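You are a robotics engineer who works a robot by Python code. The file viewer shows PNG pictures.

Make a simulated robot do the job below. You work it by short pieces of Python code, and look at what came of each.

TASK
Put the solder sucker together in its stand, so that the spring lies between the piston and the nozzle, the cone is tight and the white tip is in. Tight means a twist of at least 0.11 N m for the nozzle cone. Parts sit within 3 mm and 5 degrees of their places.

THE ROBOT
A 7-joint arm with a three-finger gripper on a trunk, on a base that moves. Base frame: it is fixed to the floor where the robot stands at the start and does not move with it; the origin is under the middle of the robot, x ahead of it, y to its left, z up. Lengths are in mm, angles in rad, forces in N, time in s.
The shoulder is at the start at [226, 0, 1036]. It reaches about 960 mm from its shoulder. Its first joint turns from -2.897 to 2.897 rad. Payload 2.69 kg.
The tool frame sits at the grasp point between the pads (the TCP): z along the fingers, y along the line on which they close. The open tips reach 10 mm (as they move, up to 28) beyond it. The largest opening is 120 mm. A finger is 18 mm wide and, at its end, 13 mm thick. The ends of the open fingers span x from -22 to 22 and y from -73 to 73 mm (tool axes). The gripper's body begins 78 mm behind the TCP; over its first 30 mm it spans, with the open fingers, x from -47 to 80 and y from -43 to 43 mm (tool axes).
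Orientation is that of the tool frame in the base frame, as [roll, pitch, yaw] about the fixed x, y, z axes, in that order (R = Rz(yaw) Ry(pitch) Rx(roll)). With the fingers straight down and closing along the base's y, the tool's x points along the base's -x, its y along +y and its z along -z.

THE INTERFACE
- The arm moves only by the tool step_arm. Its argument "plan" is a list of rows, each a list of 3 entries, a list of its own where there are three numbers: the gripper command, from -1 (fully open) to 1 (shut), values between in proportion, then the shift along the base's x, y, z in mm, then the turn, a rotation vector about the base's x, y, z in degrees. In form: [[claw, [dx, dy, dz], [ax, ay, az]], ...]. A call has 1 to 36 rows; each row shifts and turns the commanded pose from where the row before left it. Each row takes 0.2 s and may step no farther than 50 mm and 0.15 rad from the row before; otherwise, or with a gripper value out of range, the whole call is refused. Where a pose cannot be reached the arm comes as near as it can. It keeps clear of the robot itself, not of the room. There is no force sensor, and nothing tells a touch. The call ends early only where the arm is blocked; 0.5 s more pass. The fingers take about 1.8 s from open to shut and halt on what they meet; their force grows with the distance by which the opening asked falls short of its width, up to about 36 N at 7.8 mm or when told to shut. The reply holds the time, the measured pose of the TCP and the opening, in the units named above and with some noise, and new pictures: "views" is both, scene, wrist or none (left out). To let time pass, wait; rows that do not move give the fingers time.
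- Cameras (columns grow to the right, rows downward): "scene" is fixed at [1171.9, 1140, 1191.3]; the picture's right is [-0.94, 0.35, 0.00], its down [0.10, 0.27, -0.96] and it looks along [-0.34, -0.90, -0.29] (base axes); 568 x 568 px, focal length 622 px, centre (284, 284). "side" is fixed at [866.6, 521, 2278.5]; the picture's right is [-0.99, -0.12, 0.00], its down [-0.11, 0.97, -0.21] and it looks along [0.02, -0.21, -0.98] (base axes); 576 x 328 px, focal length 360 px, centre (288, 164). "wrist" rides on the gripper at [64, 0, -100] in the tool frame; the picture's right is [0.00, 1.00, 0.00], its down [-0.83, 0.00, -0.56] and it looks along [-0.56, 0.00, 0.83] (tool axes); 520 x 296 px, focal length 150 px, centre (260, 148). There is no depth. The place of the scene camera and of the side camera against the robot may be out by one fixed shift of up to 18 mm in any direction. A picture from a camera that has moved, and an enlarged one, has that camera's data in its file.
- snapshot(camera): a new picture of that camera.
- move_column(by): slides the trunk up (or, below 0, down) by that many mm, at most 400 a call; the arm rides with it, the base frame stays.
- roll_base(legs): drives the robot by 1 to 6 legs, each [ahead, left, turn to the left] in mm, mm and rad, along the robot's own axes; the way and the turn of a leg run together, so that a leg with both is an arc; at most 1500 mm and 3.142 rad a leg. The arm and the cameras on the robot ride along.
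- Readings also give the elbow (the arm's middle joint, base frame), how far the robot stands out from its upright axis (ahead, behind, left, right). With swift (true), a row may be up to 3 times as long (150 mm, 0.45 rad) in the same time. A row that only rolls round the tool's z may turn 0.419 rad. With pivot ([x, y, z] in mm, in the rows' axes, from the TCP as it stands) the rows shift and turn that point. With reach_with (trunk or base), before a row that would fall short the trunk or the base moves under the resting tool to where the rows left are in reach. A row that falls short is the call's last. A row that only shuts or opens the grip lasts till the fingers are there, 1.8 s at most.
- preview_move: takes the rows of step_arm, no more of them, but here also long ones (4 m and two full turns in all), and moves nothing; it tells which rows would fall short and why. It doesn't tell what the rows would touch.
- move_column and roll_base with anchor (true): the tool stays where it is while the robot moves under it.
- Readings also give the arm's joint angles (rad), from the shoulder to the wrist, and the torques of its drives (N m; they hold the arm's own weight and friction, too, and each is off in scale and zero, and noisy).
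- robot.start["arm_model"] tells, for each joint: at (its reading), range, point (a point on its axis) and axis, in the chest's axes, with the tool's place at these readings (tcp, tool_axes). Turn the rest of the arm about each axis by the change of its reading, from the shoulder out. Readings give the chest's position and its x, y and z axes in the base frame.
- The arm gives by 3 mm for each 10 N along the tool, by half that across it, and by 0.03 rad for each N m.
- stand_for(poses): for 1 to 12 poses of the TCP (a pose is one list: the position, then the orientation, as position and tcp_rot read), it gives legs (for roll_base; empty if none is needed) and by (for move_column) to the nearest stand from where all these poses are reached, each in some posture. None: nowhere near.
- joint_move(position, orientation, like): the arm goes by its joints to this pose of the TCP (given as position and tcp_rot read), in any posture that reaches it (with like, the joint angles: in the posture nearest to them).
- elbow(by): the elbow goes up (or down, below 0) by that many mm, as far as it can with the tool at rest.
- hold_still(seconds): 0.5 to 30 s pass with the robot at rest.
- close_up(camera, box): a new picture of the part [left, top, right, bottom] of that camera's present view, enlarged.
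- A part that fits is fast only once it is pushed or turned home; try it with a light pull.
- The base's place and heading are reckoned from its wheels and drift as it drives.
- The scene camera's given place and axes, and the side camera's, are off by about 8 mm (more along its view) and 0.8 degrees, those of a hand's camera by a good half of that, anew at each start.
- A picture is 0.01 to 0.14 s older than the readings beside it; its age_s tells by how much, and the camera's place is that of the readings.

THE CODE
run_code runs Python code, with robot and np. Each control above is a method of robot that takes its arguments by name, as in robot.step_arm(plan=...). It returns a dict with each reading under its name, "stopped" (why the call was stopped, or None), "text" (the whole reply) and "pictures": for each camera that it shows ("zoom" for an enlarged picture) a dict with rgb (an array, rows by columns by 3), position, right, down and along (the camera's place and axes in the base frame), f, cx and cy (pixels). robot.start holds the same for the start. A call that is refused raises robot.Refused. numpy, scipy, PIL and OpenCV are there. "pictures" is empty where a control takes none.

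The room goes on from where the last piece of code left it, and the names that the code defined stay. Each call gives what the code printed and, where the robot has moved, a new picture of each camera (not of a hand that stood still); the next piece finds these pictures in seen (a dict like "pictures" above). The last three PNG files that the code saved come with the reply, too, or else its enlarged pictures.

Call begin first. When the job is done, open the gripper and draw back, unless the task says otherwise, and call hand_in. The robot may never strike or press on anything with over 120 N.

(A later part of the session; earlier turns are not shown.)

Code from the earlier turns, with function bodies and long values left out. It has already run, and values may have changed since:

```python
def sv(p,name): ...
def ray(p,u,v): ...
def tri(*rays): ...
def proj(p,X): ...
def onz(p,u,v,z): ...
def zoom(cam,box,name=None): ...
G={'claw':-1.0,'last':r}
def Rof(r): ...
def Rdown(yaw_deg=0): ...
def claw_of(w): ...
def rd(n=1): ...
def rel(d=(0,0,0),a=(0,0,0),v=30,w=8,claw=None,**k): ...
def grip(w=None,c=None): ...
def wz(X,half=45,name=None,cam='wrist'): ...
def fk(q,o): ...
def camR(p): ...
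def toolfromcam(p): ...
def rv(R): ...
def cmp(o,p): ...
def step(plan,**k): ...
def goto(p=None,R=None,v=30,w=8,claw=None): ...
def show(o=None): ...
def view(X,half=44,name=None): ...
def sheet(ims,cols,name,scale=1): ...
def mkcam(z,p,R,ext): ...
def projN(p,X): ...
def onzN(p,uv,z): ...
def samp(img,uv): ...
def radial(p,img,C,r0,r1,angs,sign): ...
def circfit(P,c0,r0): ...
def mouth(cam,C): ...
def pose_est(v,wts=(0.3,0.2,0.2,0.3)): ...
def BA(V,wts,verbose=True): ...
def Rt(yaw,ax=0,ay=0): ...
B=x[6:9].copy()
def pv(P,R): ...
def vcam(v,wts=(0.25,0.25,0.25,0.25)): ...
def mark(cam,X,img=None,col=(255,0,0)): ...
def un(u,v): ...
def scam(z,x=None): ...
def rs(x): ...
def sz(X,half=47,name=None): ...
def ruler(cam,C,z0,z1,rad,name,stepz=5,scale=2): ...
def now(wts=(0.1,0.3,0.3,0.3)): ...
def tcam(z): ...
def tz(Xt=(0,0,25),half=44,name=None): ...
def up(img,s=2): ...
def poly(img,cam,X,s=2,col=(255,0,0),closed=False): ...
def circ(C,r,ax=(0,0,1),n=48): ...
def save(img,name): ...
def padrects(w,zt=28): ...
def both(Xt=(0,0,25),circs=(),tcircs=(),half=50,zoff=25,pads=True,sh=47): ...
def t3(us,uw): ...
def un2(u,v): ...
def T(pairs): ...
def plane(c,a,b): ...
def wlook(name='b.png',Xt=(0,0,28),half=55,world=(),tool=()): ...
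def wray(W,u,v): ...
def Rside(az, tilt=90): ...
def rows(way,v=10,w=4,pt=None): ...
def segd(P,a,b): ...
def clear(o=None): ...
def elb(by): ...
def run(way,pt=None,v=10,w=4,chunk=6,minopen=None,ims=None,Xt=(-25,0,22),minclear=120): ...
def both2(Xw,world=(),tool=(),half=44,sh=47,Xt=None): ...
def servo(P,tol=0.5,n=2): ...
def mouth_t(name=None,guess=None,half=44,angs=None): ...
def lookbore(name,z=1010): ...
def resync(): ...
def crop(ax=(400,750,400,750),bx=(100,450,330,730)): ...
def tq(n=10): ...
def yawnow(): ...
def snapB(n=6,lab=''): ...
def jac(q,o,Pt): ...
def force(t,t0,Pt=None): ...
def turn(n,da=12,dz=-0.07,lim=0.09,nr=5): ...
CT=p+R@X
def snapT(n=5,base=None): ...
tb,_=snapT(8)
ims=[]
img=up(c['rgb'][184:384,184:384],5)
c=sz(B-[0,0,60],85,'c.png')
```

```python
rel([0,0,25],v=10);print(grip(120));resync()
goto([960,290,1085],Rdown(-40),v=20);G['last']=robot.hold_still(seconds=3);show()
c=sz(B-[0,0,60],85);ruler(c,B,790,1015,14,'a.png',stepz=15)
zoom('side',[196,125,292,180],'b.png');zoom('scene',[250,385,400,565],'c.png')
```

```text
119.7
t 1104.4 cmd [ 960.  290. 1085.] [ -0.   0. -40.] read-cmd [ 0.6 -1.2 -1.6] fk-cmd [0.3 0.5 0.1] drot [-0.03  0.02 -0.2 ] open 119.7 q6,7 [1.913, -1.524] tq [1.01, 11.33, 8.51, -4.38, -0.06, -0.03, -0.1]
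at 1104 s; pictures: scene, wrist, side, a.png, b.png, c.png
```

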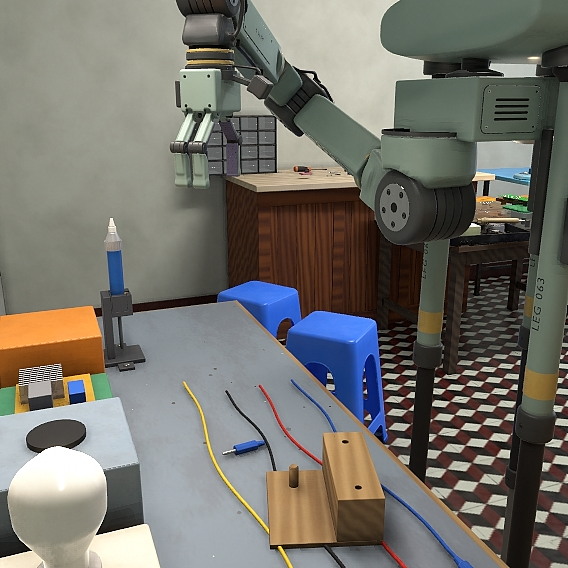

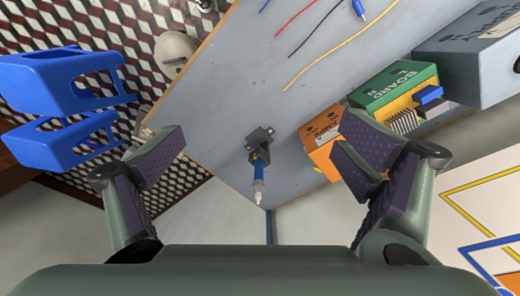

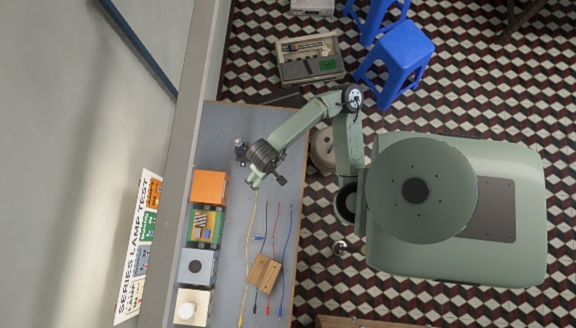

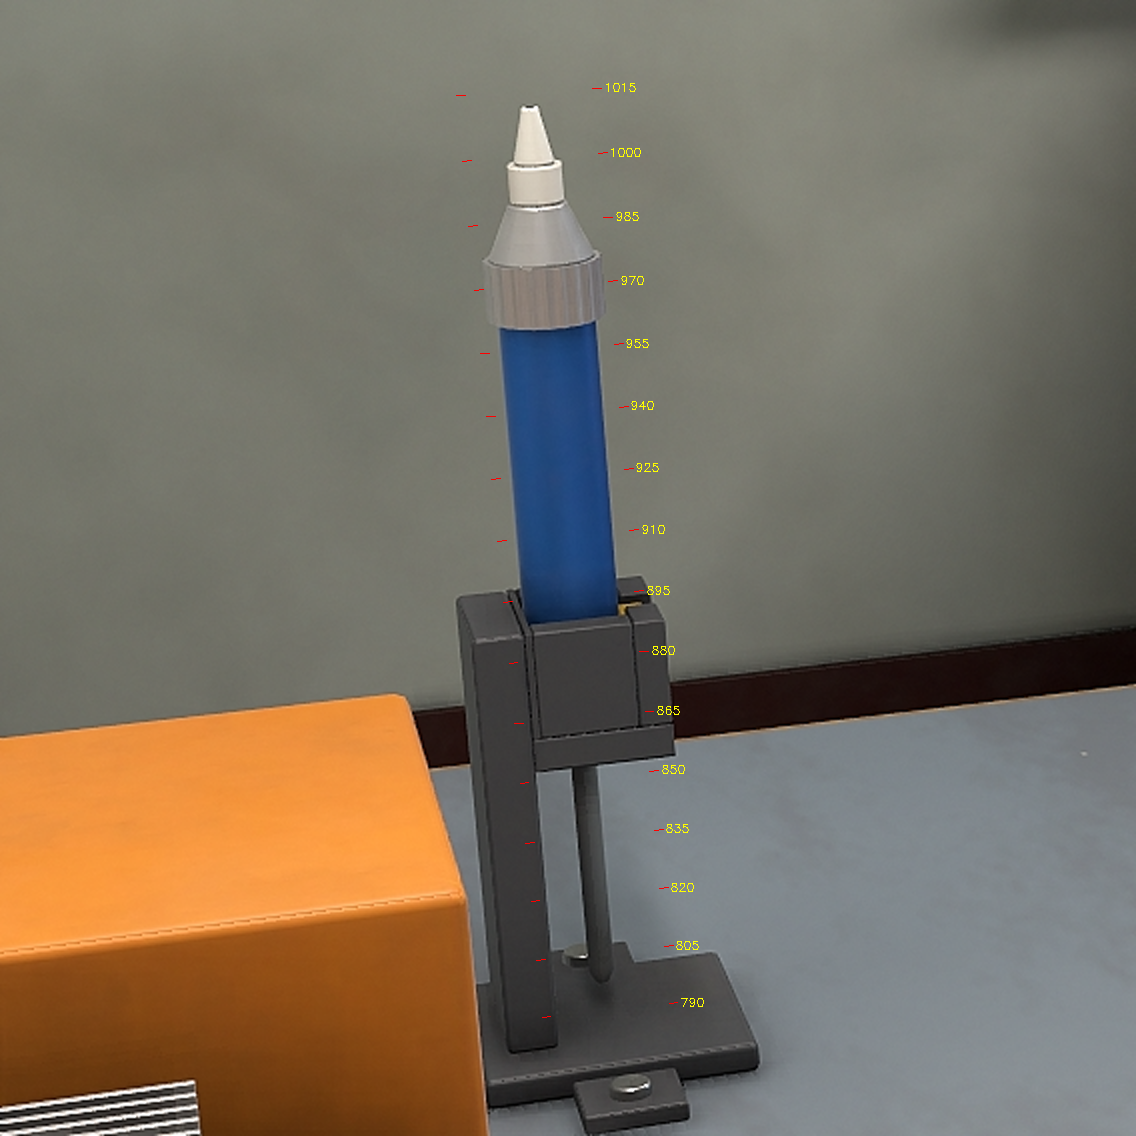

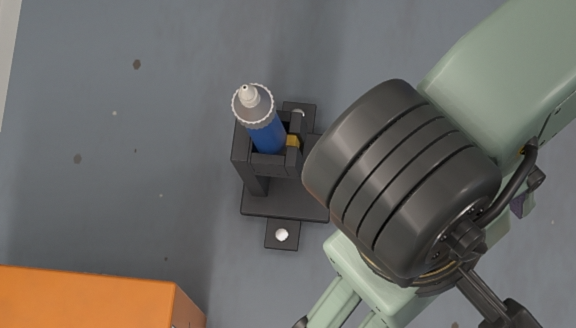

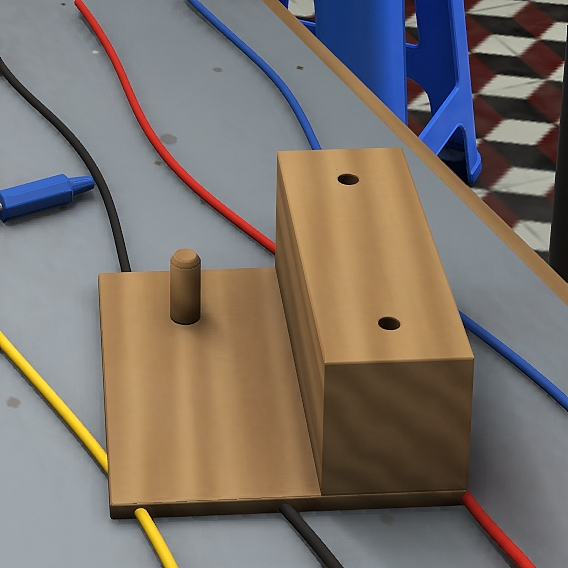

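Request:
hand_in()

```text
Handed in.
```

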